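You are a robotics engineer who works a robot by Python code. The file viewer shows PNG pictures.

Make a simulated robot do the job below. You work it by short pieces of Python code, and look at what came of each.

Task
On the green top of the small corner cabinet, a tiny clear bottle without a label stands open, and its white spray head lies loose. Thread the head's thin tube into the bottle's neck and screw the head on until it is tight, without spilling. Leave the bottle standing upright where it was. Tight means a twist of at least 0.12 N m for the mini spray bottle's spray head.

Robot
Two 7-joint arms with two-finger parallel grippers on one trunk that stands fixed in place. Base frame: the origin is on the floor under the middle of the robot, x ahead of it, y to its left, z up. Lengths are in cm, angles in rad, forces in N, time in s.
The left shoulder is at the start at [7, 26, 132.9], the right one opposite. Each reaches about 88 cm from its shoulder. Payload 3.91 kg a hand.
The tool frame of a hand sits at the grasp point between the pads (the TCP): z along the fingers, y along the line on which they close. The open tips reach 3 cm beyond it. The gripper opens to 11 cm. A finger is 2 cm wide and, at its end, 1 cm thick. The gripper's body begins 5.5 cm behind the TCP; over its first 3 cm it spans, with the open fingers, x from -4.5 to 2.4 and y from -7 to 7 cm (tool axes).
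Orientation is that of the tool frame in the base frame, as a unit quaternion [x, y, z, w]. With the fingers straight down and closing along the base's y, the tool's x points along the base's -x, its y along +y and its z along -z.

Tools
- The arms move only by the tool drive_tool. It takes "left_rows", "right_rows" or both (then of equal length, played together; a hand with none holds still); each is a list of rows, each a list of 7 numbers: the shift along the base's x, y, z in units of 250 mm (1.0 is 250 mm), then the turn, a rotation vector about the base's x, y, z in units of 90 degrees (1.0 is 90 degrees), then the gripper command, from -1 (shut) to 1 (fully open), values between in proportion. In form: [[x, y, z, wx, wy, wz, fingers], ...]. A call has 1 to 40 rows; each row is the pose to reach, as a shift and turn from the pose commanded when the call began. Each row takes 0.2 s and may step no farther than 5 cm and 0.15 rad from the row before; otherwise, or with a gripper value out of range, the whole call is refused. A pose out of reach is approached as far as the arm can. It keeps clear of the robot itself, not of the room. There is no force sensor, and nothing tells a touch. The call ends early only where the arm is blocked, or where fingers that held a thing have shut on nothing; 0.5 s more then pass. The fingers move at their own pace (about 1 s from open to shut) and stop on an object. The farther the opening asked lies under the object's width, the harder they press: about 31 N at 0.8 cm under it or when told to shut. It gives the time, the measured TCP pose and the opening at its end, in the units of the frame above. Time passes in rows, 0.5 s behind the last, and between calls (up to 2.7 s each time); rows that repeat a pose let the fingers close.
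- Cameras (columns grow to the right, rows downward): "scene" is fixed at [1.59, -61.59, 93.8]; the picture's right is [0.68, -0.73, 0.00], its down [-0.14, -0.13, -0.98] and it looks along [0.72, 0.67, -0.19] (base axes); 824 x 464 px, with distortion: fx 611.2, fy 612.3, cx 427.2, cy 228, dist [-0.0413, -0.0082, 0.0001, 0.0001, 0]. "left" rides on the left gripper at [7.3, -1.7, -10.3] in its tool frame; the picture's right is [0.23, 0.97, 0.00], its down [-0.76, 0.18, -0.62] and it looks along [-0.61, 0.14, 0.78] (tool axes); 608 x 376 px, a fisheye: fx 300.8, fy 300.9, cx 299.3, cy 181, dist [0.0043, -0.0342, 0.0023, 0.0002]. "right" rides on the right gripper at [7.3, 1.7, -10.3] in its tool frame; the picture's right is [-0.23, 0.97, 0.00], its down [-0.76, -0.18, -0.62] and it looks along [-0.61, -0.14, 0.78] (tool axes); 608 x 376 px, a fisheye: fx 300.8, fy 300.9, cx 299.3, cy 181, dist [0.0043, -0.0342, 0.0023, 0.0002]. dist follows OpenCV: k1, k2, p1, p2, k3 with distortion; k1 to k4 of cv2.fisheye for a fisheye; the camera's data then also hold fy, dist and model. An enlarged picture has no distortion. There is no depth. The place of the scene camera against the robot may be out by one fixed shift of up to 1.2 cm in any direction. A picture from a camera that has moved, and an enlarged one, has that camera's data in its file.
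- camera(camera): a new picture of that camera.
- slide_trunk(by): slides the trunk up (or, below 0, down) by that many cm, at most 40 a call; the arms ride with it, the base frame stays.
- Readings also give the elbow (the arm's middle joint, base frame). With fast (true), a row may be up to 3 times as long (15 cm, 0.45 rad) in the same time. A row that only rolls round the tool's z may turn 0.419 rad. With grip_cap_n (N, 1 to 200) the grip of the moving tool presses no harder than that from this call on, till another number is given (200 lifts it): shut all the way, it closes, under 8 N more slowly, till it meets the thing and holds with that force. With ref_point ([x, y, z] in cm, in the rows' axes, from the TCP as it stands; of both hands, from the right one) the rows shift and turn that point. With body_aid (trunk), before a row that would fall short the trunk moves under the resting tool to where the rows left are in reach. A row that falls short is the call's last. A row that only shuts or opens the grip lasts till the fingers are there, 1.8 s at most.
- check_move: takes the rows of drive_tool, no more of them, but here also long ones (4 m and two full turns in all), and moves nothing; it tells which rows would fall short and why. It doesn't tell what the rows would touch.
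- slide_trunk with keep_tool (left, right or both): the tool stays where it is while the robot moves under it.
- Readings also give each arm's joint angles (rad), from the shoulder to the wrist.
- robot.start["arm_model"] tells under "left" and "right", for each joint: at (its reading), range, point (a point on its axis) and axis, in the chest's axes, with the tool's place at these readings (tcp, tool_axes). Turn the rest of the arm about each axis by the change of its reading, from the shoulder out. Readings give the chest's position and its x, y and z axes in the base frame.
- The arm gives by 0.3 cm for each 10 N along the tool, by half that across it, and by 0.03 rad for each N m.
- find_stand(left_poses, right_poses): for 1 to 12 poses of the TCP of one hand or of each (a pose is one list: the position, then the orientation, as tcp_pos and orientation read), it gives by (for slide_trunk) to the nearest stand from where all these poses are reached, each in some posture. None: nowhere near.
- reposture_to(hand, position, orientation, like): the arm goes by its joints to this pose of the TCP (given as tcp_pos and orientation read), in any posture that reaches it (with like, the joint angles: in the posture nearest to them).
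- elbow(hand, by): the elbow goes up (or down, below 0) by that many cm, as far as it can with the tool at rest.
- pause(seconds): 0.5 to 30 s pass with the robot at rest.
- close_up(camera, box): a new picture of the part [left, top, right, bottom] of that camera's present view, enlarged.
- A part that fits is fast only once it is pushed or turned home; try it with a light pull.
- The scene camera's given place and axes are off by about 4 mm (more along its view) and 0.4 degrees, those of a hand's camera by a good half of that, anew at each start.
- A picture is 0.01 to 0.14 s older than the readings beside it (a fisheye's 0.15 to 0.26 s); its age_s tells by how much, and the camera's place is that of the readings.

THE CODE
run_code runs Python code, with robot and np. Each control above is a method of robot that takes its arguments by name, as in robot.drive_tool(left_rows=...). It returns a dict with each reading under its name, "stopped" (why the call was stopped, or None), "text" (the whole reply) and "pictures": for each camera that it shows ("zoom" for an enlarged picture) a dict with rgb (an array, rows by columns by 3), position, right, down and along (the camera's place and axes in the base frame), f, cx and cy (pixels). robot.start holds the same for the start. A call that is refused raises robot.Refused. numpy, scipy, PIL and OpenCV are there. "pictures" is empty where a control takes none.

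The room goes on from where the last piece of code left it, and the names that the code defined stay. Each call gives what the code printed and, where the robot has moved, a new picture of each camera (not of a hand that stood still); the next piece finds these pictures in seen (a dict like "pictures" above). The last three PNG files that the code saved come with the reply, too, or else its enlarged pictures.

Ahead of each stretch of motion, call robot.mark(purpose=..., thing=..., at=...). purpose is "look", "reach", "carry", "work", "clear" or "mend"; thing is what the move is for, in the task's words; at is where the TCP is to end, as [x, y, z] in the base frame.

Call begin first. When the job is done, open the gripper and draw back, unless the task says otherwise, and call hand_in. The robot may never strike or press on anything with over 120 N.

Request:
begin()

```text
The code runs in /workdir/runs/start0.
time: 0.0
left_tcp_pos: [62.08, 15.58, 91.61]
left_orientation: [0.0, 1.0, 0.0, -0.001]
left_width: 10.98
left_joint angles: [0.649, -0.108, -0.176, 1.201, 0.075, -1.859, 0.134]
left_elbow: [32.19, 21.4, 104.69]
right_tcp_pos: [50.04, -38.64, 86.44]
right_orientation: [0.0, 1.0, 0.0, 0.001]
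right_width: 11.0
right_joint angles: [1.108, 0.824, -1.496, 1.459, -1.264, -0.276, 2.15]
right_elbow: [32.07, -51.61, 120.57]
trunk travel left (down, up): [-83.9, 10.1]
chest position: [-0.04, -0.02, 132.91]
chest axes: [[1.0, 0.0, -0.0002], [0.0, 1.0, 0.0002], [0.0002, -0.0002, 1.0]]
at 0 s; pictures: scene, right, left
```

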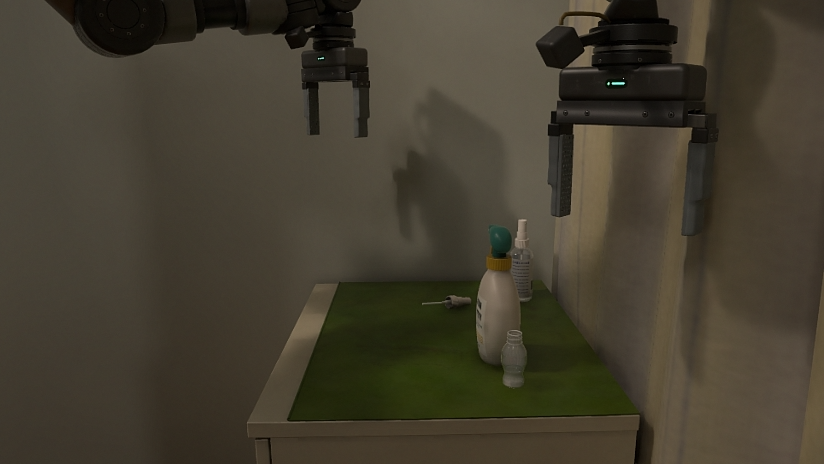

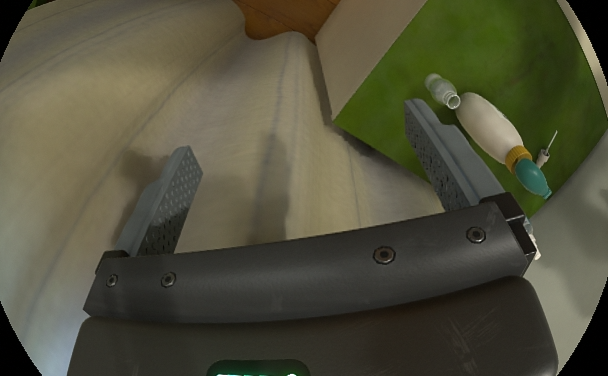

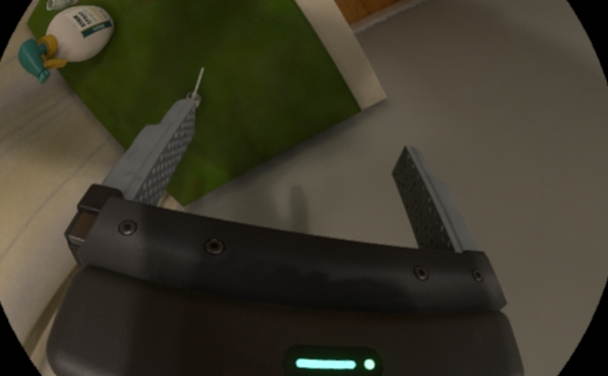

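```python
import cv2, pprint
from PIL import Image
s=robot.start
print(s.keys())
pprint.pprint(s['arm_model'])
for k,p in s['pictures'].items():
    print(k,{a:b for a,b in p.items() if a!='rgb'})
z1=robot.close_up(camera='scene',box=[470,310,570,400])
z2=robot.close_up(camera='scene',box=[400,270,500,330])
for z in (z1,z2):
    print({a:b for a,b in z['pictures']['zoom'].items() if a!='rgb'}, z['pictures']['zoom']['rgb'].shape)
```

```text
dict_keys(['stopped', 'text', 'time', 'left_tcp_pos', 'left_orientation', 'left_width', 'left_joint angles', 'left_elbow', 'right_tcp_pos', 'right_orientation', 'right_width', 'right_joint angles', 'right_elbow', 'trunk travel left (down, up)', 'chest position', 'chest axes', 'pictures', 'arm_model'])
{'left': {'at': [0.64926,
                 -0.10856,
                 -0.1761,
                 1.20131,
                 0.07487,
                 -1.85878,
                 0.13352],
          'axis': [[0.0, -1.0, 0.0002],
                   [0.7965, 0.0001, 0.6047],
                   [-0.6011, 0.1084, 0.7918],
                   [-0.204, -0.9787, -0.0209],
                   [-0.2816, 0.0382, 0.9588],
                   [-0.1332, -0.9911, 0.0004],
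                   [-0.0002, 0.0004, 1.0]],
          'point': [[6.97, 18.8, 0.01],
                    [6.97, 26.04, 0.0],
                    [13.8, 24.81, -8.98],
                    [32.12, 21.39, -28.06],
                    [54.75, 16.6, -24.46],
                    [62.12, 15.61, -22.26],
                    [62.12, 15.61, -27.76]],
          'range': [[-1.15192, 2.96706],
                    [-0.40143, 2.56563],
                    [-2.56563, 2.56563],
                    [0.03491, 2.51327],
                    [-1.46608, 1.46608],
                    [-2.00713, 2.00713],
                    [-3.00197, 3.00197]],
          'slides': [False, False, False, False, False, False, False],
          'tcp': [62.12, 15.6, -41.26],
          'tool_axes': [[-1.0, 0.0, -0.0002],
                        [0.0, 1.0, -0.0004],
                        [0.0002, -0.0004, -1.0]]},
 'right': {'at': [1.10881,
                  0.82345,
                  -1.49487,
                  1.45822,
                  -1.26414,
                  -0.27524,
                  2.15094],
           'axis': [[0.0, -1.0, 0.0002],
                    [-0.4456, -0.0001, -0.8952],
                    [0.6085, -0.7335, -0.3028],
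                    [0.3945, -0.0514, 0.9174],
                    [0.5274, -0.805, -0.2719],
                    [0.8365, 0.548, -0.0001],
                    [-0.0001, 0.0, -1.0]],
           'point': [[6.97, -18.76, 0.01],
                     [6.97, -25.99, 0.01],
                     [13.88, -34.32, -3.42],
                     [32.14, -51.65, -12.24],
                     [51.23, -40.43, -19.83],
                     [50.08, -38.66, -27.29],
                     [50.08, -38.66, -32.79]],
           'range': [[-1.15192, 2.96706],
                     [-0.40143, 2.56563],
                     [-2.56563, 2.56563],
                     [0.03491, 2.51327],
                     [-1.46608, 1.46608],
                     [-2.00713, 2.00713],
                     [-3.00197, 3.00197]],
           'slides': [False, False, False, False, False, False, False],
           'tcp': [50.08, -38.66, -46.29],
           'tool_axes': [[-1.0, 0.0001, 0.0001],
                         [0.0001, 1.0, 0.0],
                         [-0.0001, 0.0, -1.0]]}}
scene {'position': array([  1.59, -61.59,  93.8 ]), 'right': array([ 0.6823, -0.7311,  0.    ]), 'down': array([-0.1419, -0.1324, -0.981 ]), 'along': array([ 0.7172,  0.6693, -0.1941]), 'f': 611.2, 'cx': 427.2, 'cy': 228.0, 'fy': 612.3, 'dist': array([-0.0413, -0.0082,  0.0001,  0.0001,  0.    ]), 'model': 'radial', 'age_s': 0.102}
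right {'position': array([ 42.89, -37.03,  96.95]), 'right': array([ 2.284e-01,  9.735e-01, -2.000e-04]), 'down': array([ 0.7615, -0.1786,  0.6231]), 'along': array([ 0.6066, -0.1424, -0.7822]), 'f': 300.8, 'cx': 299.3, 'cy': 181.0, 'fy': 300.9, 'dist': array([ 0.0043, -0.0342,  0.0023,  0.0002]), 'model': 'fisheye', 'age_s': 0.217}
left {'position': array([ 55.14,  13.83, 101.82]), 'right': array([-2.287e-01,  9.736e-01,  7.000e-04]), 'down': array([0.7621, 0.1785, 0.6223]), 'along': array([ 0.6057,  0.1428, -0.7828]), 'f': 300.8, 'cx': 299.3, 'cy': 181.0, 'fy': 300.9, 'dist': array([ 0.0043, -0.0342,  0.0023,  0.0002]), 'model': 'fisheye', 'age_s': 0.18}
{'position': array([  1.59, -61.59,  93.8 ]), 'right': array([ 0.6823, -0.7311,  0.    ]), 'down': array([-0.1419, -0.1324, -0.981 ]), 'along': array([ 0.7172,  0.6693, -0.1941]), 'f': 3098.8, 'cx': -60.9, 'cy': -415.7, 'age_s': 0.102} (460, 824, 3)
{'position': array([  1.59, -61.59,  93.8 ]), 'right': array([ 0.6823, -0.7311,  0.    ]), 'down': array([-0.1419, -0.1324, -0.981 ]), 'along': array([ 0.7172,  0.6693, -0.1941]), 'f': 4676.8, 'cx': 237.0, 'cy': -320.9, 'age_s': 0.102} (460, 824, 3)
at 0 s; pictures: 002_zoom.png, 003_zoom.png
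```

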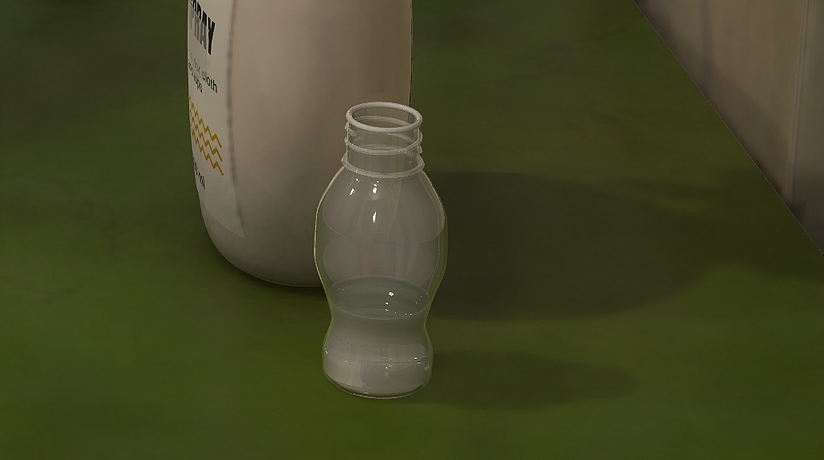

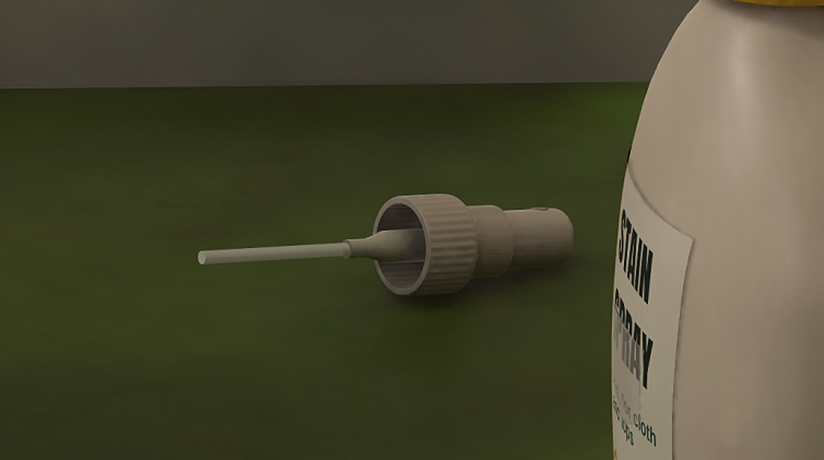

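```python
z3=robot.close_up(camera='right',box=[405,55,485,125])
z4=robot.close_up(camera='right',box=[510,115,590,185])
z5=robot.close_up(camera='left',box=[160,55,240,125])
for z in (z3,z4,z5):
    print({a:b for a,b in z['pictures']['zoom'].items() if a!='rgb'}, z['pictures']['zoom']['rgb'].shape)
```

```text
{'position': array([ 42.89, -37.03,  96.95]), 'right': array([ 2.284e-01,  9.735e-01, -2.000e-04]), 'down': array([ 0.7615, -0.1786,  0.6231]), 'along': array([ 0.6066, -0.1424, -0.7822]), 'f': 1508.7, 'cx': -560.3, 'cy': 848.1, 'age_s': 0.217} (608, 608, 3)
{'position': array([ 42.89, -37.03,  96.95]), 'right': array([ 2.284e-01,  9.735e-01, -2.000e-04]), 'down': array([ 0.7615, -0.1786,  0.6231]), 'along': array([ 0.6066, -0.1424, -0.7822]), 'f': 818.3, 'cx': -695.9, 'cy': 443.1, 'age_s': 0.217} (608, 608, 3)
{'position': array([ 55.14,  13.83, 101.82]), 'right': array([-2.287e-01,  9.736e-01,  7.000e-04]), 'down': array([0.7621, 0.1785, 0.6223]), 'along': array([ 0.6057,  0.1428, -0.7828]), 'f': 1816.9, 'cx': 974.7, 'cy': 917.9, 'age_s': 0.18} (608, 608, 3)
at 0 s; pictures: 004_zoom.png, 005_zoom.png, 006_zoom.png
```

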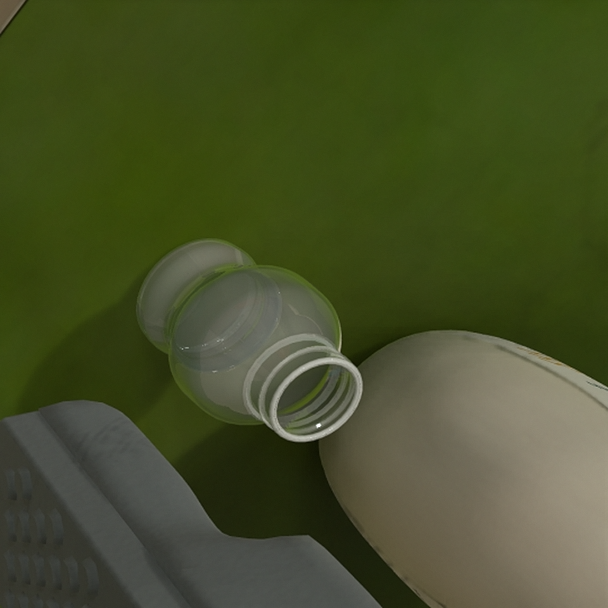

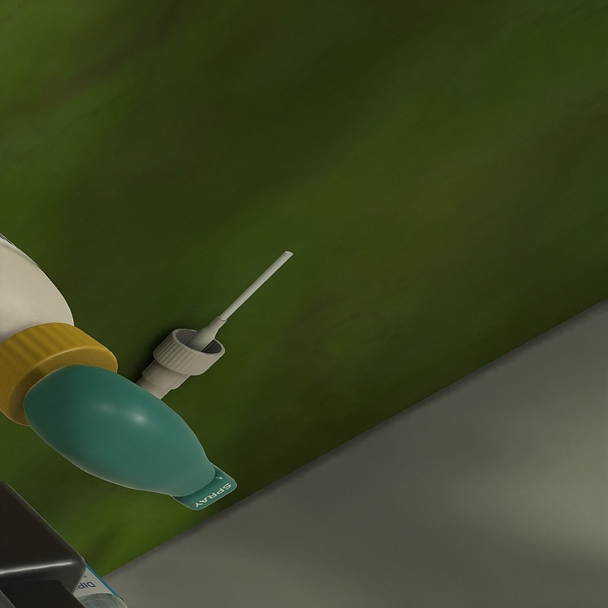

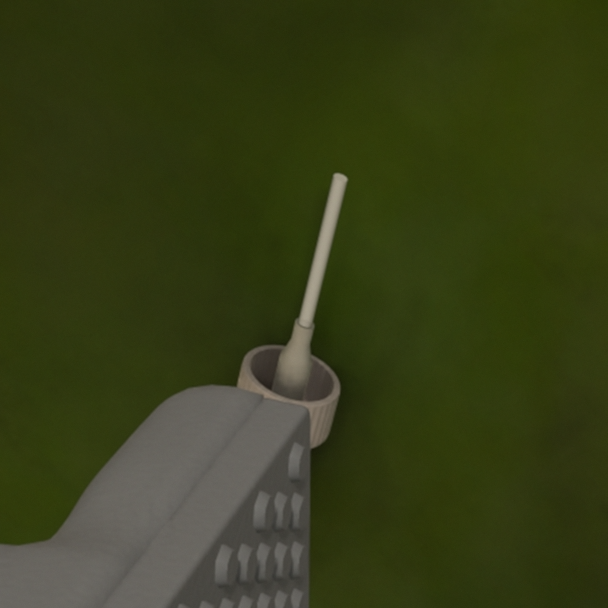

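```python
np.set_printoptions(precision=3,suppress=True)
from scipy.spatial.transform import Rotation as Rot
def P(z): return z['pictures']['zoom']
def ray(p,u,v):
    m=p.get('model')
    fx=p['f'];fy=p.get('fy',fx)
    K=np.array([[fx,0,p['cx']],[0,fy,p['cy']],[0,0,1.]])
    pt=np.array([[[u,v]]],float)
    if m=='fisheye': x,y=cv2.fisheye.undistortPoints(pt,K,np.array(p['dist'],float))[0,0]
    elif m=='radial': x,y=cv2.undistortPoints(pt,K,np.array(p['dist'],float))[0,0]
    else: x,y=(u-p['cx'])/fx,(v-p['cy'])/fy
    d=np.array(p['right'])*x+np.array(p['down'])*y+np.array(p['along'])
    return np.array(p['position'],float),d/np.linalg.norm(d)
def proj(p,X):
    X=np.atleast_2d(np.array(X,float))-p['position']
    c=np.stack([X@p['right'],X@p['down'],X@p['along']],1)
    m=p.get('model');fx=p['f'];fy=p.get('fy',fx)
    K=np.array([[fx,0,p['cx']],[0,fy,p['cy']],[0,0,1.]])
    if m=='fisheye': return cv2.fisheye.projectPoints(c[None],np.zeros(3),np.zeros(3),K,np.array(p['dist'],float))[0][0]
    if m=='radial': return cv2.projectPoints(c,np.zeros(3),np.zeros(3),K,np.array(p['dist'],float))[0][:,0]
    return np.stack([c[:,0]/c[:,2]*fx+p['cx'],c[:,1]/c[:,2]*fy+p['cy']],1)
def tri(*rs):
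    A=np.zeros((3,3));b=np.zeros(3)
    for o,d in rs:
        M=np.eye(3)-np.outer(d,d);A+=M;b+=M@o
    X=np.linalg.solve(A,b)
    return X,[round(float(np.linalg.norm(np.cross(X-o,d))),2) for o,d in rs]
def onz(r,z):
    o,d=r;return o+d*(z-o[2])/d[2]
print('mouth',tri(ray(P(z1),384.5,116),ray(P(z3),316.5,399)))
print('tip',tri(ray(P(z2),202,258),ray(P(z4),290,253),ray(P(z5),340,178)))
print('tip LR',tri(ray(P(z4),290,253),ray(P(z5),340,178)))
print('tuberoot',tri(ray(P(z2),347,249),ray(P(z4),221,319),ray(P(z5),305,323)))
print('collar mouth',tri(ray(P(z2),401,246),ray(P(z4),199,341),ray(P(z5),292,375)))
S=s['pictures']['scene'];R0=s['pictures']['right'];L0=s['pictures']['left']
print('corner near right',tri(ray(S,639,415),ray(R0,333,123)))
print('corner far left',tri(ray(S,316,284),ray(L0,386,97)))
print('green far left',tri(ray(S,339,282),ray(L0,362,110)))
print('green far right',tri(ray(S,545,281),ray(L0,185,205)))
for nm,p in (('S',S),('R',R0),('L',L0)):
    Image.fromarray(p['rgb']).resize((p['rgb'].shape[1]*2,p['rgb'].shape[0]*2),Image.LANCZOS).point(lambda v:int(255*(v/255)**0.7)).save(nm+'.png')
```

```text
mouth (array([ 58.349, -22.697,  67.789]), [0.03, 0.03])
tip (array([69.551,  3.29 , 62.416]), [0.51, 0.35, 0.29])
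tip LR (array([69.544,  3.453, 61.94 ]), [0.03, 0.03])
tuberoot (array([73.17 ,  2.414, 61.885]), [0.54, 0.35, 0.33])
collar mouth (array([74.536,  2.088, 61.703]), [0.55, 0.36, 0.32])
corner near right (array([ 62.17 , -36.863,  60.842]), [0.03, 0.03])
corner far left (array([68.51 , 30.06 , 60.919]), [0.25, 0.25])
green far left (array([71.532, 27.06 , 61.229]), [0.36, 0.36])
green far right (array([99.838, -0.109, 60.132]), [1.01, 1.01])
at 0 s; pictures: S.png, R.png, L.png
```

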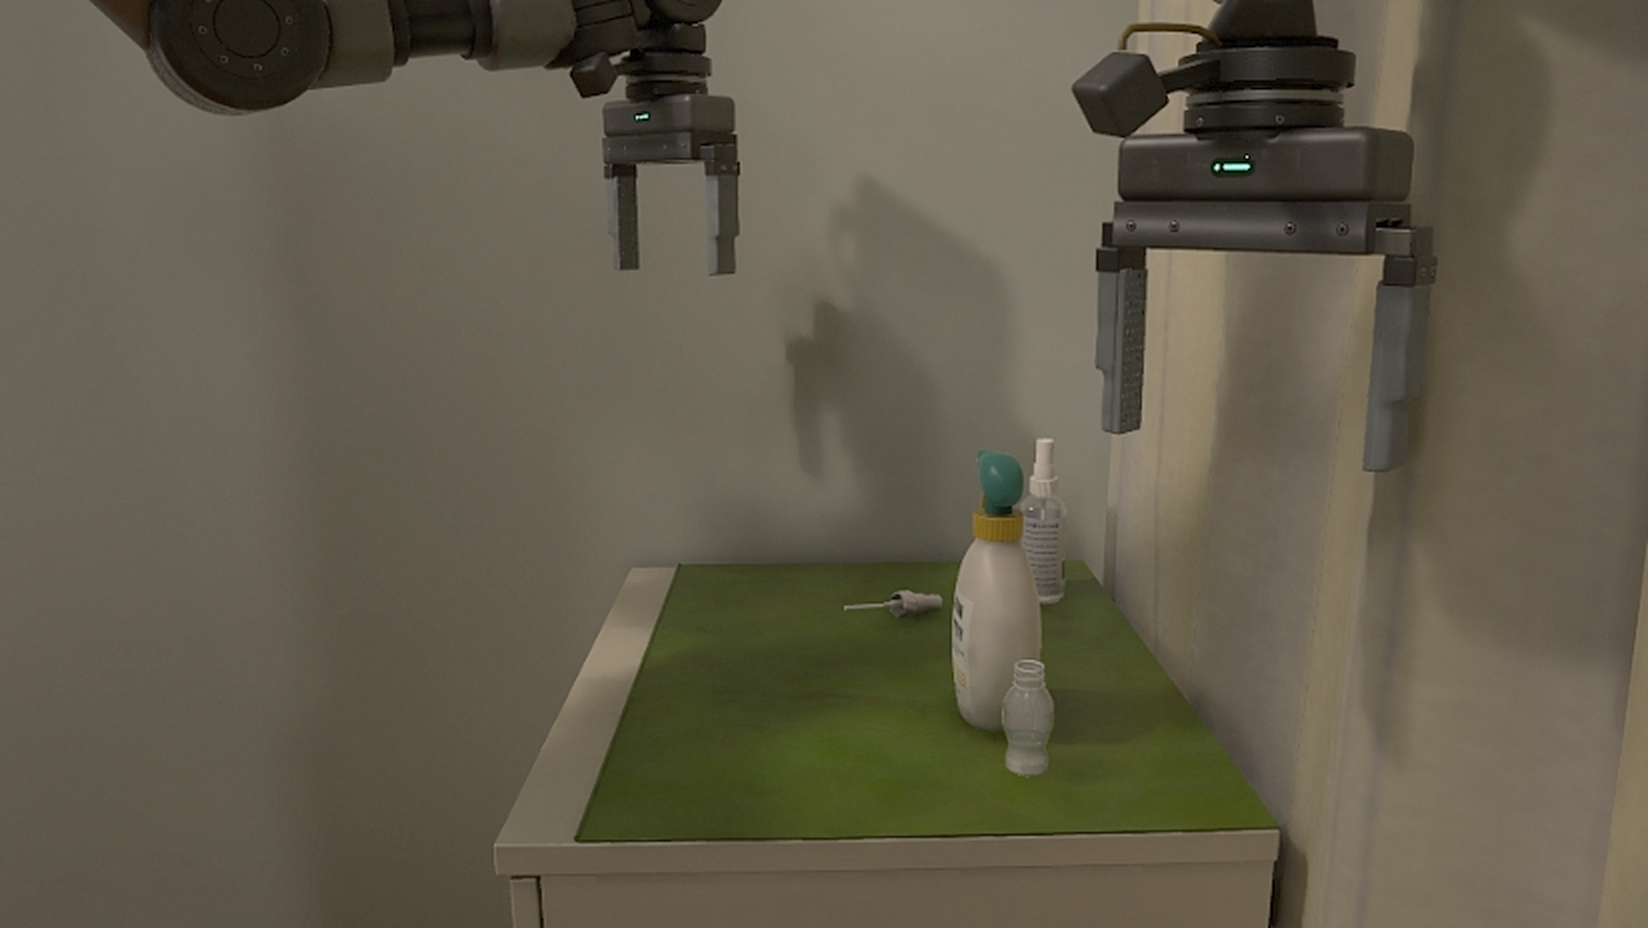

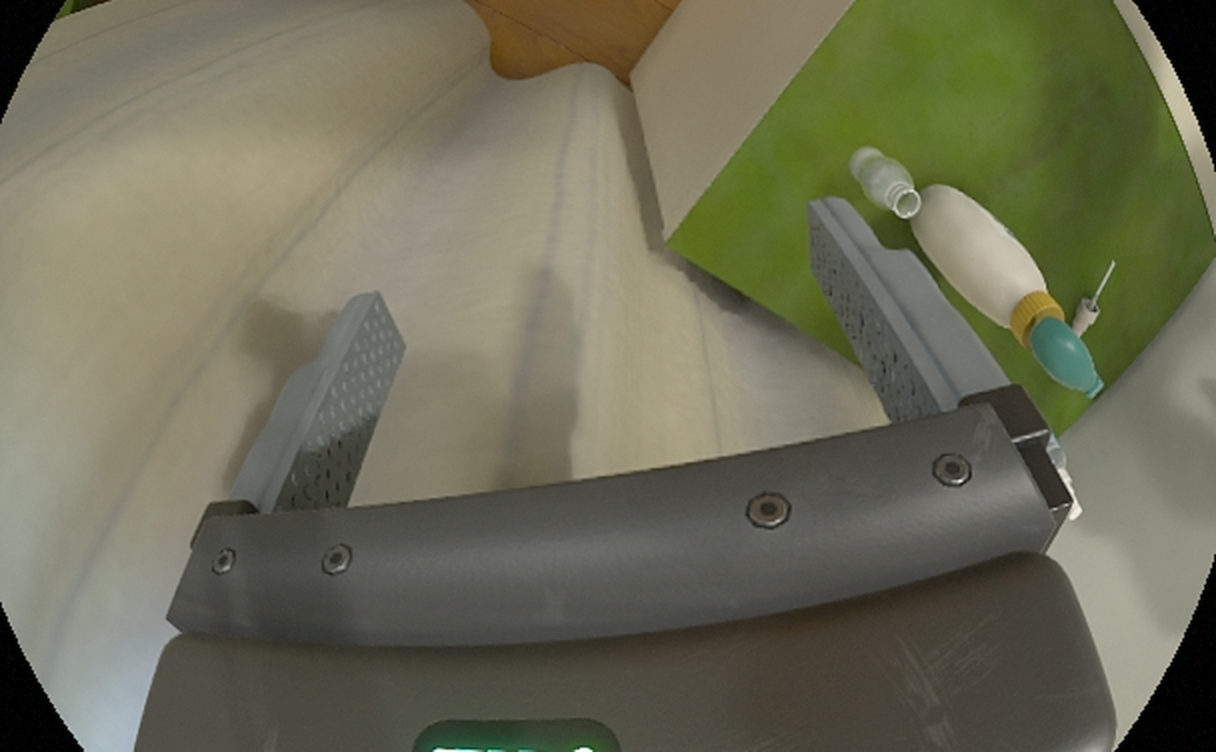

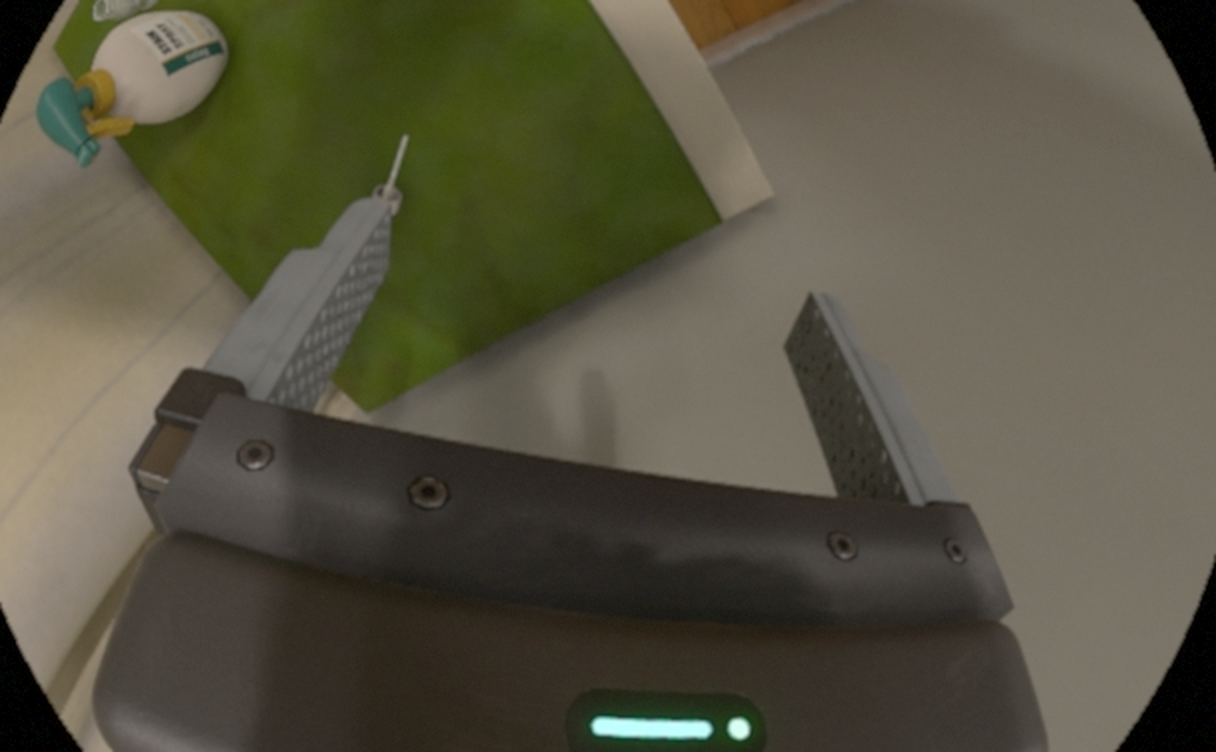

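```python
z6=robot.close_up(camera='scene',box=[400,205,620,400])
z7=robot.close_up(camera='right',box=[410,60,570,220])
z8=robot.close_up(camera='left',box=[10,0,130,100])
for z in (z6,z7,z8):
    print({a:b for a,b in z['pictures']['zoom'].items() if a in('f','cx','cy')}, z['pictures']['zoom']['rgb'].shape)
```

```text
{'f': 1433.5, 'cx': 216.0, 'cy': 54.0} (460, 824, 3)
{'f': 561.4, 'cx': -217.9, 'cy': 434.9} (608, 608, 3)
{'f': 331.7, 'cx': 711.3, 'cy': 711.3} (608, 608, 3)
at 0 s; pictures: 007_zoom.png, 008_zoom.png, 009_zoom.png
```

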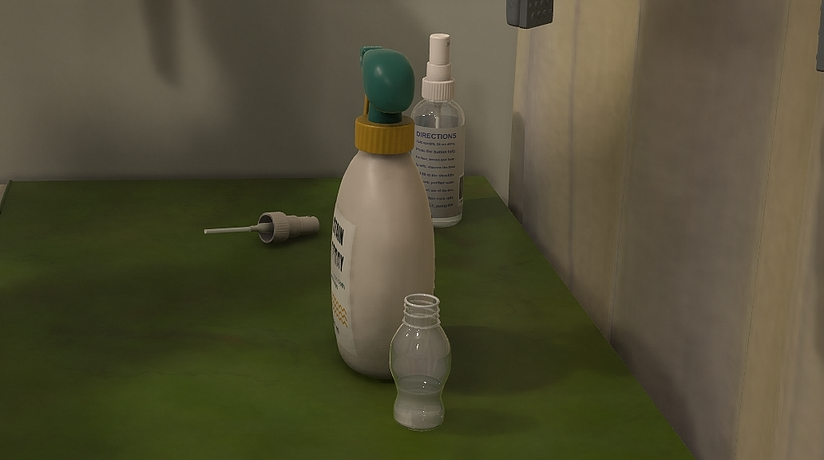

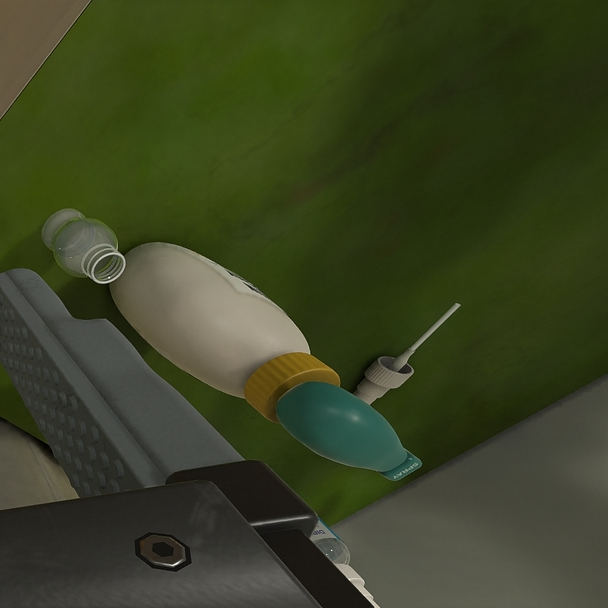

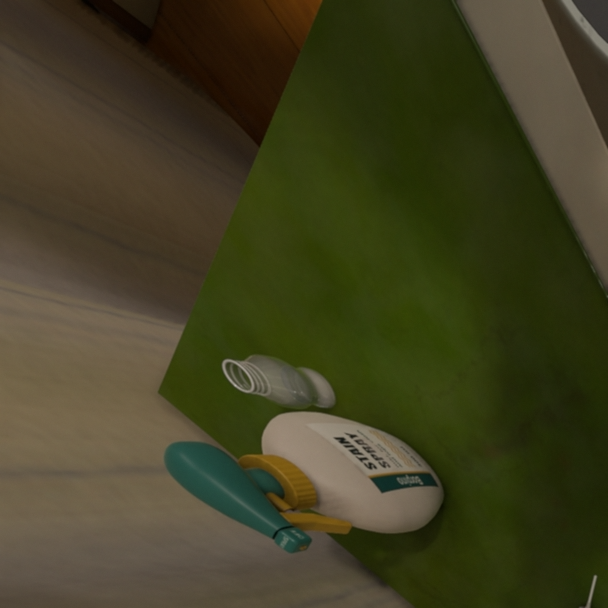

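```python
print('mouth 3',tri(ray(P(z1),384.5,116),ray(P(z3),316.5,399),ray(P(z8),238,375)))
print('mouth LR',tri(ray(P(z3),316.5,399),ray(P(z8),238,375)))
print('corner LR',tri(ray(R0,333,123),ray(P(z8),158,393)))
print('stain collar',tri(ray(P(z6),384,135),ray(P(z7),291,387),ray(P(z8),279,482)))
print('stain nozzle',tri(ray(P(z6),369,52),ray(P(z7),403,467),ray(P(z8),293,541)))
print('stain back',tri(ray(P(z6),393,82),ray(P(z7),280,405),ray(P(z8),167,452)))
ZT=60.5
print('stain base front',onz(ray(P(z6),385,380),ZT))
print('small base front',onz(ray(P(z1),377,399),ZT))
print('other base front',onz(ray(P(z6),436,228),ZT))
for nm,uv in dict(nl=(248,423),gnl=(288,420),nr=(639,415),fl=(316,284),fr=(545,281)).items(): print(nm,onz(ray(S,*uv),60.9))
for nm,uv in dict(fl=(386,97),gfl=(362,110),fr=(185,205)).items(): print(nm,onz(ray(L0,*uv),ZT))
# bottle profile
B=np.array([58.35,-22.7,0])
p=P(z1)
def prof(p,u0,u1,v,B):
    out=[]
    for u in (u0,u1):
        o,d=ray(p,u,v); n=B-o; n[2]=0; n/=np.linalg.norm(n)
        out.append(o+d*((B-o)@n)/(d@n))
    return np.linalg.norm(out[0]-out[1]),(out[0]+out[1])/2
for a in [(346,423,116),(342,424,160),(327,437,185),(315,447,240),(322,440,280),(331,427,320),(322,433,360),(325,430,380)]:
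    print(a,prof(p,*a,B))
# head dims
H0=np.array([69.544,3.453,61.94]);H1=tri(ray(P(z4),199,341),ray(P(z5),292,375));print(H1, tri(ray(P(z4),221,319),ray(P(z5),305,323)))
```

```text
mouth 3 (array([ 59.147, -21.941,  66.86 ]), [0.52, 0.34, 0.35])
mouth LR (array([ 59.122, -21.959,  66.339]), [0.02, 0.02])
corner LR (array([ 62.976, -36.89 ,  59.415]), [0.02, 0.02])
stain collar (array([ 64.09 , -15.68 ,  73.573]), [0.47, 0.21, 0.32])
stain nozzle (array([ 66.576, -12.688,  77.471]), [0.49, 0.15, 0.43])
stain back (array([ 62.586, -17.94 ,  76.788]), [0.81, 0.79, 0.29])
stain base front [ 62.681 -17.45   60.5  ]
small base front [ 58.781 -22.458  60.5  ]
other base front [87.153 -4.062 60.5  ]
nl [31.961 -7.114 60.9  ]
gnl [35.294 -9.655 60.9  ]
nr [ 62.032 -36.886  60.9  ]
fl [68.768 29.985 60.9  ]
fr [100.189  -0.701  60.9  ]
fl [68.438 30.373 60.5  ]
gfl [71.517 27.499 60.5  ]
fr [98.186  0.713 60.5  ]
(346, 423, 116) (np.float64(1.766413628574865), array([ 58.363, -22.719,  67.785]))
(342, 424, 160) (np.float64(1.8869024176477354), array([ 58.36 , -22.715,  66.706]))
(327, 437, 185) (np.float64(2.5356946083812013), array([ 58.356, -22.708,  66.089]))
(315, 447, 240) (np.float64(3.054373290319428), array([ 58.363, -22.719,  64.728]))
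(322, 440, 280) (np.float64(2.737775837136195), array([ 58.379, -22.742,  63.734]))
(331, 427, 320) (np.float64(2.2338210873288116), array([ 58.369, -22.728,  62.731]))
(322, 433, 360) (np.float64(2.590282528470718), array([ 58.364, -22.721,  61.723]))
(325, 430, 380) (np.float64(2.4536063187758703), array([ 58.372, -22.732,  61.218]))
(array([74.573,  2.248, 61.184]), [0.02, 0.02]) (array([73.21,  2.57, 61.35]), [0.01, 0.01])
at 0 s; pictures: none, as the robot has not moved
```

```python
def save(p,name,g=0.7,sc=1):
    im=Image.fromarray(p['rgb'])
    if sc!=1: im=im.resize((int(im.width*sc),int(im.height*sc)),Image.LANCZOS)
    im.point(lambda v:int(255*(v/255)**g)).save(name)
c1=P(robot.close_up(camera='scene',box=[530,175,600,225]))
c2=P(robot.close_up(camera='scene',box=[660,195,730,245]))
c3=P(robot.close_up(camera='scene',box=[295,100,385,145]))
save(c1,'c1.png');save(c2,'c2.png');save(c3,'c3.png')
for c in (c1,c2,c3): print(c['f'],c['cx'],c['cy'])
def corners(tcp,q,w):
    R=Rot.from_quat(q).as_matrix();out={}
    for sy in (1,-1):
        for sx in (1,-1):
            for o in (0,1):
                out[(sx,sy,o)]=np.array(tcp)+R@np.array([sx*1,sy*(w/2+o),3])
    return out
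for k,X in corners(s['right_tcp_pos'],s['right_orientation'],11).items(): print('R',k,X,proj(c1 if k[1]>0 else c2,X))
for k,X in corners(s['left_tcp_pos'],s['left_orientation'],11).items(): print('L',k,X,proj(c3,X))
```

```text
5613.8 -857.2 487.4
5566.2 -2048.8 303.6
5567.7 1209.0 1191.7
R (1, 1, 0) [ 49.046 -33.14   83.438] [[322.808 453.193]]
R (1, 1, 1) [ 49.046 -32.14   83.438] [[235.035 440.274]]
R (-1, 1, 0) [ 51.046 -33.14   83.442] [[428.411 425.484]]
R (-1, 1, 1) [ 51.046 -32.14   83.442] [[341.602 413.212]]
R (1, -1, 0) [ 49.046 -44.14   83.438] [[239.626 434.309]]
R (1, -1, 1) [ 49.046 -45.14   83.438] [[358.654 451.829]]
R (-1, -1, 0) [ 51.046 -44.14   83.442] [[327.399 397.919]]
R (-1, -1, 1) [ 51.046 -45.14   83.442] [[444.12  414.419]]
L (1, 1, 0) [61.074 21.08  88.612] [[ 92.417 387.653]]
L (1, 1, 1) [61.074 22.08  88.612] [[ 59.074 385.656]]
L (-1, 1, 0) [63.074 21.08  88.608] [[184.02  383.627]]
L (-1, 1, 1) [63.074 22.08  88.608] [[150.544 381.685]]
L (1, -1, 0) [61.074 10.08  88.612] [[491.329 411.542]]
L (1, -1, 1) [61.074  9.08  88.612] [[530.796 413.905]]
L (-1, -1, 0) [63.074 10.08  88.608] [[584.027 406.829]]
L (-1, -1, 1) [63.074  9.08  88.608] [[623.552 409.122]]
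at 0 s; pictures: c1.png, c2.png, c3.png
```

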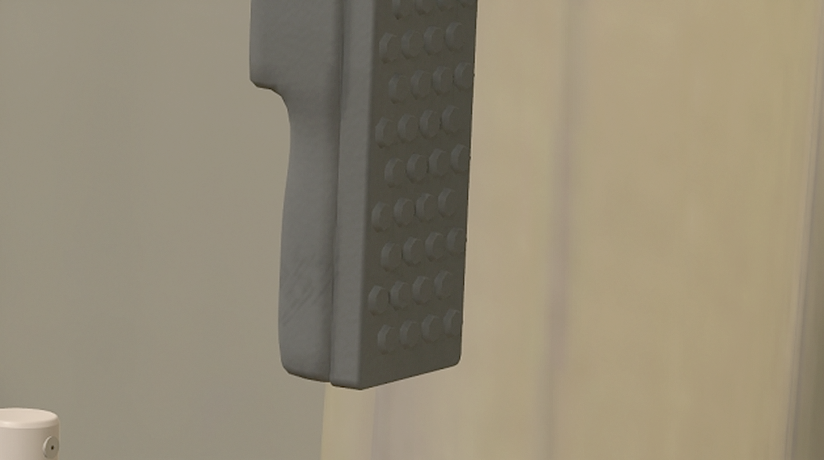

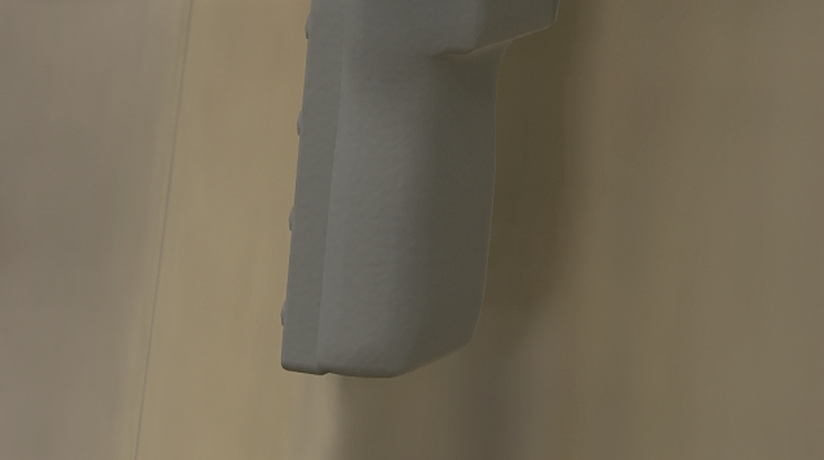

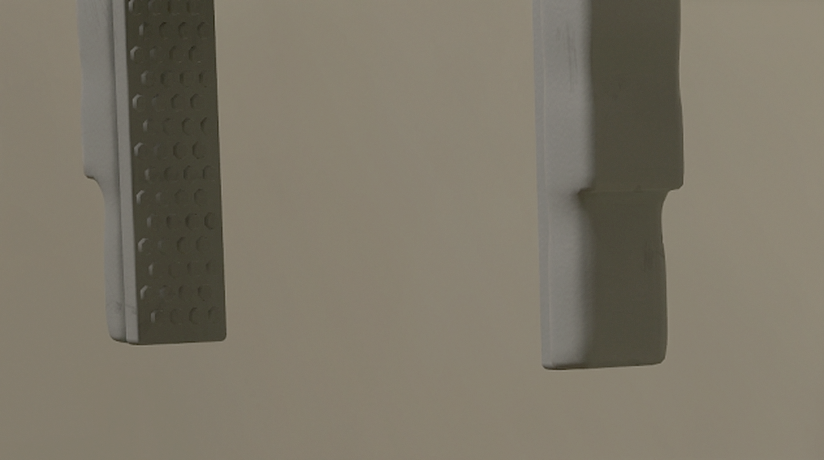

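```python
f1=P(robot.close_up(camera='right',box=[160,130,220,190]))
f2=P(robot.close_up(camera='right',box=[385,85,445,145]))
f3=P(robot.close_up(camera='left',box=[160,85,220,145]))
f4=P(robot.close_up(camera='left',box=[375,130,435,190]))
def mark(p,pts,col=(255,0,0),g=0.7):
    im=(255*(p['rgb']/255.)**g).astype(np.uint8).copy()
    for uv in pts: cv2.drawMarker(im,(int(round(uv[0])),int(round(uv[1]))),col,cv2.MARKER_CROSS,10,1)
    return im
CR=corners(s['right_tcp_pos'],s['right_orientation'],11);CL=corners(s['left_tcp_pos'],s['left_orientation'],11)
ims=[]
for f,C,sy in ((f1,CR,-1),(f2,CR,1),(f3,CL,-1),(f4,CL,1)):
    uv=proj(f,[C[(1,sy,0)],C[(-1,sy,0)]]);print(uv);ims.append(mark(f,uv))
Image.fromarray(np.hstack(ims[:2])).save('a.png');Image.fromarray(np.hstack(ims[2:])).save('b.png')
for h,p in (('right',R0),('left',L0)):
    R=Rot.from_quat(s[h+'_orientation']).as_matrix()
    print(h,R.T@(p['position']-np.array(s[h+'_tcp_pos'])),R.T@p['right'],R.T@p['down'],R.T@p['along'])
```

```text
[[366.507 112.552]
 [488.979 348.612]]
[[204.775 123.94 ]
 [204.705 414.292]]
[[351.727 110.323]
 [351.327 407.955]]
[[318.703 112.006]
 [189.868 352.599]]
right [  7.129   1.61  -10.524] [-0.228  0.974  0.001] [-0.763 -0.179 -0.622] [-0.605 -0.142  0.783]
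left [  6.96   -1.75  -10.196] [ 0.229  0.974 -0.   ] [-0.761  0.178 -0.624] [-0.607  0.143  0.782]
at 0 s; pictures: a.png, b.png
```

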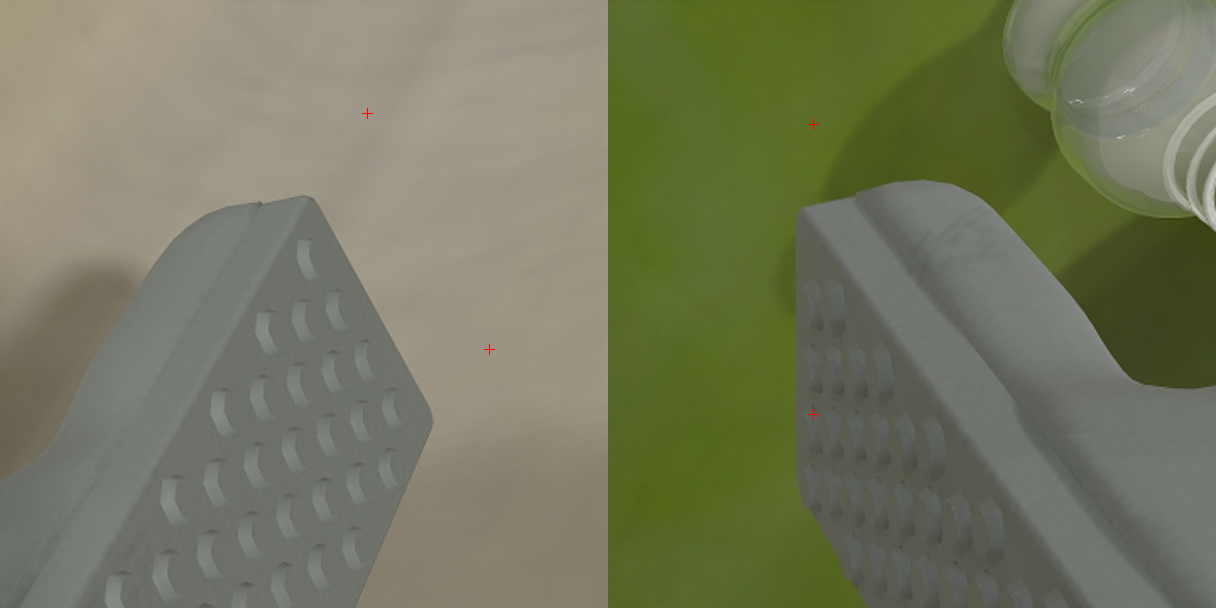

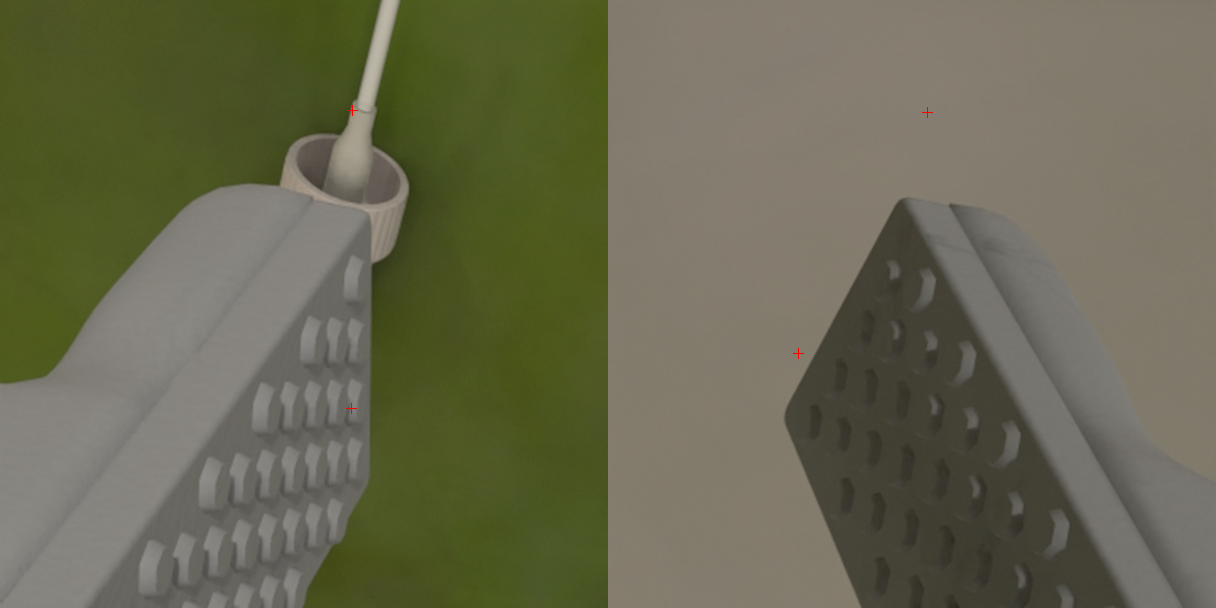

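```python
from scipy.optimize import least_squares
# calibration: per camera, shift and rotation in camera axes
CAL={'scene':np.zeros(6),'left':np.zeros(6),'right':np.zeros(6)}
def cor(p,cam,cal=None):
    c=(cal or CAL)[cam]
    M=np.stack([p['right'],p['down'],p['along']],1)
    U,_,Vt=np.linalg.svd(M);M=U@Vt
    M2=M@Rot.from_rotvec(c[3:]).as_matrix()
    q=dict(p);q['position']=np.array(p['position'])+M@c[:3];q['right'],q['down'],q['along']=M2.T
    return q
def pose(r,h): return np.array(r[h+'_tcp_pos'],float),Rot.from_quat(r[h+'_orientation']).as_matrix()
PR=pose(s,'right');PL=pose(s,'left')
# finger obs: (cam,pic,pose,width,sx,sy,uv)
FO=[('right',f1,PR,11,1,-1,(312,192)),('right',f1,PR,11,-1,-1,(436,420)),('right',f2,PR,11,1,1,(189,207)),('right',f2,PR,11,-1,1,(189,490)),
('left',f3,PL,10.98,1,-1,(371,211)),('left',f3,PL,10.98,-1,-1,(370,484)),('left',f4,PL,10.98,1,1,(294,195)),('left',f4,PL,10.98,-1,1,(174,418)),
('scene',c1,PR,11,1,1,(360,391)),('scene',c1,PR,11,-1,1,(461,364)),('scene',c2,PR,11,1,-1,(281,370)),
('scene',c3,PL,10.98,1,1,(137,345)),('scene',c3,PL,10.98,-1,1,(227,341)),('scene',c3,PL,10.98,1,-1,(542,368))]
PO={'mouth':[('scene',P(z1),(384.5,116)),('right',P(z3),(316.5,399)),('left',P(z8),(238,375))],
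'tip':[('scene',P(z2),(202,258)),('right',P(z4),(290,253)),('left',P(z5),(340,178))],
'root':[('scene',P(z2),(347,249)),('right',P(z4),(221,319)),('left',P(z5),(305,323))],
'cm':[('scene',P(z2),(401,246)),('right',P(z4),(199,341)),('left',P(z5),(292,375))],
'cnr':[('scene',S,(639,415)),('right',R0,(332.5,121)),('left',P(z8),(158,393))],
'cfl':[('scene',S,(316,284)),('left',L0,(386.5,97))],
'gfl':[('scene',S,(339.5,282)),('left',L0,(361.5,110))]}
def bundle():
    names=list(PO)
    X0=[tri(*[ray(p,*uv) for c,p,uv in PO[n]])[0] for n in names]
    def unpack(x): return {'scene':x[:6],'left':x[6:12],'right':x[12:18]},x[18:21],x[21:].reshape(-1,3)
    def res(x):
        cal,(L,hw,e),X=unpack(x);r=[]
        for c,p,(t,R),w,sx,sy,uv in FO:
            Y=t+R@np.array([sx*hw,sy*(w/2+e),L]);o,d=ray(cor(p,c,cal),*uv)
            r+=list(np.cross(Y-o,d)/(0.05 if c=='scene' else 0.02))
        for n,Y in zip(names,X):
            for c,p,uv in PO[n]:
                o,d=ray(cor(p,c,cal),*uv);D=np.linalg.norm(Y-o)
                r+=list(np.cross(Y-o,d)/np.hypot(D*1.0/p['f'],0.03 if c=='scene' else np.hypot(0.03,0.0015*D)))
        r+=list(cal['scene'][:3]/0.8)+list(cal['scene'][3:]/0.007)
        for h in('left','right'): r+=list(cal[h][:3]/0.25)+list(cal[h][3:]/0.004)
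        r+=[(L-3)/0.4,(hw-1)/0.1,e/0.05]
        return np.array(r)
    x0=np.r_[np.zeros(18),3,1,0,np.ravel(X0)]
    o=least_squares(res,x0);cal,fg,X=unpack(o.x)
    sd=np.sqrt(np.diag(np.linalg.inv(o.jac.T@o.jac)))
    print('cost',o.cost,'finger',fg,sd[18:21])
    for k in cal: print(k,cal[k][:3],np.degrees(cal[k][3:]));CAL[k]=cal[k].copy()
    for n,Y,e in zip(names,X,sd[21:].reshape(-1,3)): print(n,Y,e)
    return dict(zip(names,X)),fg
PTS,FG=bundle()
for h,p in (('right',R0),('left',L0)):
    t,R=pose(s,h);p=cor(p,h);print(h,R.T@(p['position']-t))
```

```text
cost 10.432924059752272 finger [2.827 0.976 0.053] [0.166 0.009 0.024]
scene [-0.226  0.025 -0.611] [-0.395 -0.301  0.118]
left [ 0.032 -0.301 -0.597] [ 0.169 -0.053 -0.034]
right [ 0.194 -0.466  0.085] [-0.107  0.17  -0.051]
mouth [ 58.44  -22.033  66.882] [0.107 0.083 0.2  ]
tip [68.873  3.261 62.17 ] [0.106 0.094 0.201]
root [72.48   2.399 61.671] [0.117 0.097 0.207]
cm [73.86   2.069 61.477] [0.122 0.099 0.21 ]
cnr [ 62.037 -36.558  60.006] [0.186 0.12  0.271]
cfl [67.905 30.521 60.09 ] [0.216 0.257 0.323]
gfl [70.969 27.3   60.462] [0.227 0.24  0.322]
right [  7.389   1.87  -10.168]
left [  7.56   -1.858 -10.475]
at 0 s; pictures: none, as the robot has not moved
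```

```python
AM=s['arm_model']
def fk(h,q,chest=132.91,full=False):
    m=AM[h];R=np.eye(3);t=np.zeros(3);pts=[];axs=[]
    for a,p,q0,qq in zip(m['axis'],m['point'],m['at'],q):
        a=np.array(a)/np.linalg.norm(a);p=np.array(p)
        pts.append(R@p+t+[0,0,chest]);axs.append(R@a)
        Ri=Rot.from_rotvec(a*(qq-q0)).as_matrix()
        t=t+R@(p-Ri@p);R=R@Ri
    T=R@np.array(m['tcp'])+t+[0,0,chest];RT=R@np.array(m['tool_axes']).T
    return (T,RT,np.array(pts),np.array(axs)) if full else (T,RT)
def ik(h,T,RT,q0,chest,w=0.02):
    lo,hi=np.array(AM[h]['range']).T
    q0=np.clip(q0,lo+1e-3,hi-1e-3)
    def r(q):
        t,R=fk(h,q,chest);return np.r_[t-T,20*Rot.from_matrix(R@RT.T).as_rotvec(),w*(q-q0)]
    o=least_squares(r,q0,bounds=(lo,hi));return o.x,np.linalg.norm(o.fun[:6])
def ori(head,down,roll=0):
    # tool z heading (deg), pitch below horizontal (deg); roll 0 = camera below / towards robot
    h,d=np.radians([head,down])
    z=np.array([np.cos(h)*np.cos(d),np.sin(h)*np.cos(d),-np.sin(d)]);y=np.array([-np.sin(h),np.cos(h),0]);x=np.cross(y,z)
    return np.stack([x,y,z],1)@Rot.from_rotvec([0,0,np.radians(roll)]).as_matrix()
def curt(p): return (np.array(p)[...,:2]-[62.04,-36.56])@np.array([-0.707,0.707])
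qL=np.array(s['left_joint angles']);qR=np.array(s['right_joint angles'])
for chest in (96,100,104,108):
    print('chest',chest)
    for th in (20,25,30):
        R=ori(-13.4,90-th);T=np.array([74.6,1.9,61.4])-2.2*R[:,2]
        q,e=ik('left',T,R,qL,chest);print(' L pick',th,q,round(e,2),fk('left',q,chest,1)[2][3])
    R=ori(45,15);T=np.array([58.44,-22.03,63.9])-1.5*R[:,2]
    q,e=ik('right',T,R,qR,chest);el=fk('right',q,chest,1)[2][3];print(' R',q,round(e,2),el,curt(el))
    q,e=ik('right',T,R,np.array([0.3,0.2,-0.2,1.2,0,0,0]),chest);el=fk('right',q,chest,1)[2][3];print(' R',q,round(e,2),el,curt(el))
def row(p0,p1,g):
    return list((p1[0]-p0[0])/25)+list(Rot.from_matrix(p1[1]@p0[1].T).as_rotvec()/(np.pi/2))+[g]
R=ori(45,15);T=np.array([58.44,-22.03,63.9+30])-9*R[:,2]
R2=ori(-13.4,68);T2=np.array([74.6,1.9,61.4+30])-8*R2[:,2]
r=robot.check_move(right_rows=[row(PR,(T,R),0)],left_rows=[row(PL,(T2,R2),0)]);print(r)
```

```text
chest 96
 L pick 20 [ 0.979 -0.286 -0.24   0.759  0.028 -1.419  0.113] 0.0 [38.622 14.649 78.392]
 L pick 25 [ 0.902 -0.265 -0.278  0.896  0.038 -1.393  0.118] 0.0 [37.304 15.295 75.851]
 L pick 30 [ 0.837 -0.244 -0.314  1.003  0.049 -1.347  0.123] 0.0 [36.061 15.969 73.777]
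 R [ 0.717  0.994 -1.264  1.831  0.053 -0.037  1.037] 0.0 [ 22.885 -56.097  79.209] 13.869569797624212
 R [ 0.24   0.644 -0.261  1.807 -0.664 -0.108  0.741] 0.0 [ 17.212 -48.072  66.863] 23.554478697201304
chest 100
 L pick 20 [ 0.971 -0.287 -0.241  0.645  0.027 -1.298  0.117] 0.0 [38.47  14.607 82.147]
 L pick 25 [ 0.884 -0.265 -0.282  0.801  0.039 -1.281  0.119] 0.0 [36.941 15.298 79.313]
 L pick 30 [ 0.815 -0.243 -0.318  0.914  0.052 -1.238  0.122] 0.0 [35.56  15.981 77.131]
 R [ 0.669  0.945 -1.29   1.733  0.109  0.026  0.988] 0.0 [ 22.907 -54.915  81.265] 14.689928256295923
 R [ 0.208  0.599 -0.267  1.706 -0.64  -0.049  0.628] 0.0 [ 16.446 -46.676  69.607] 25.08289621808282
chest 104
 L pick 20 [ 1.003 -0.296 -0.231  0.449  0.021 -1.134  0.125] 0.0 [38.945 14.301 87.223]
 L pick 25 [ 0.888 -0.27  -0.279  0.662  0.038 -1.147  0.122] 0.0 [36.982 15.118 83.467]
 L pick 30 [ 0.81  -0.248 -0.316  0.793  0.053 -1.113  0.123] 0.0 [35.404 15.825 81.006]
 R [ 0.627  0.889 -1.313  1.62   0.158  0.097  0.953] 0.0 [ 22.992 -53.489  83.294] 15.638807399724259
 R [ 0.191  0.558 -0.28   1.591 -0.62   0.02   0.522] 0.0 [ 16.092 -45.308  72.615] 26.300286557173518
chest 108
 L pick 20 [ 1.068 -0.309 -0.224  0.182 -0.    -0.911  0.152] 0.67 [39.832 13.862 93.387]
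 L pick 25 [ 0.944 -0.287 -0.265  0.415  0.028 -0.957  0.135] 0.0 [37.942 14.554 89.279]
 L pick 30 [ 0.833 -0.259 -0.307  0.615  0.05  -0.959  0.128] 0.0 [35.841 15.418 85.747]
 R [ 0.591  0.826 -1.331  1.491  0.202  0.177  0.928] 0.0 [ 23.128 -51.769  85.286] 16.75817531050009
 R [ 0.191  0.519 -0.3    1.459 -0.603  0.098  0.422] 0.0 [ 16.203 -43.968  75.861] 27.169367954620203
{'stopped': None, 'text': 'every row is in reach', 'every row is in reach': '', 'pictures': {}}
at 0 s; pictures: scene
```

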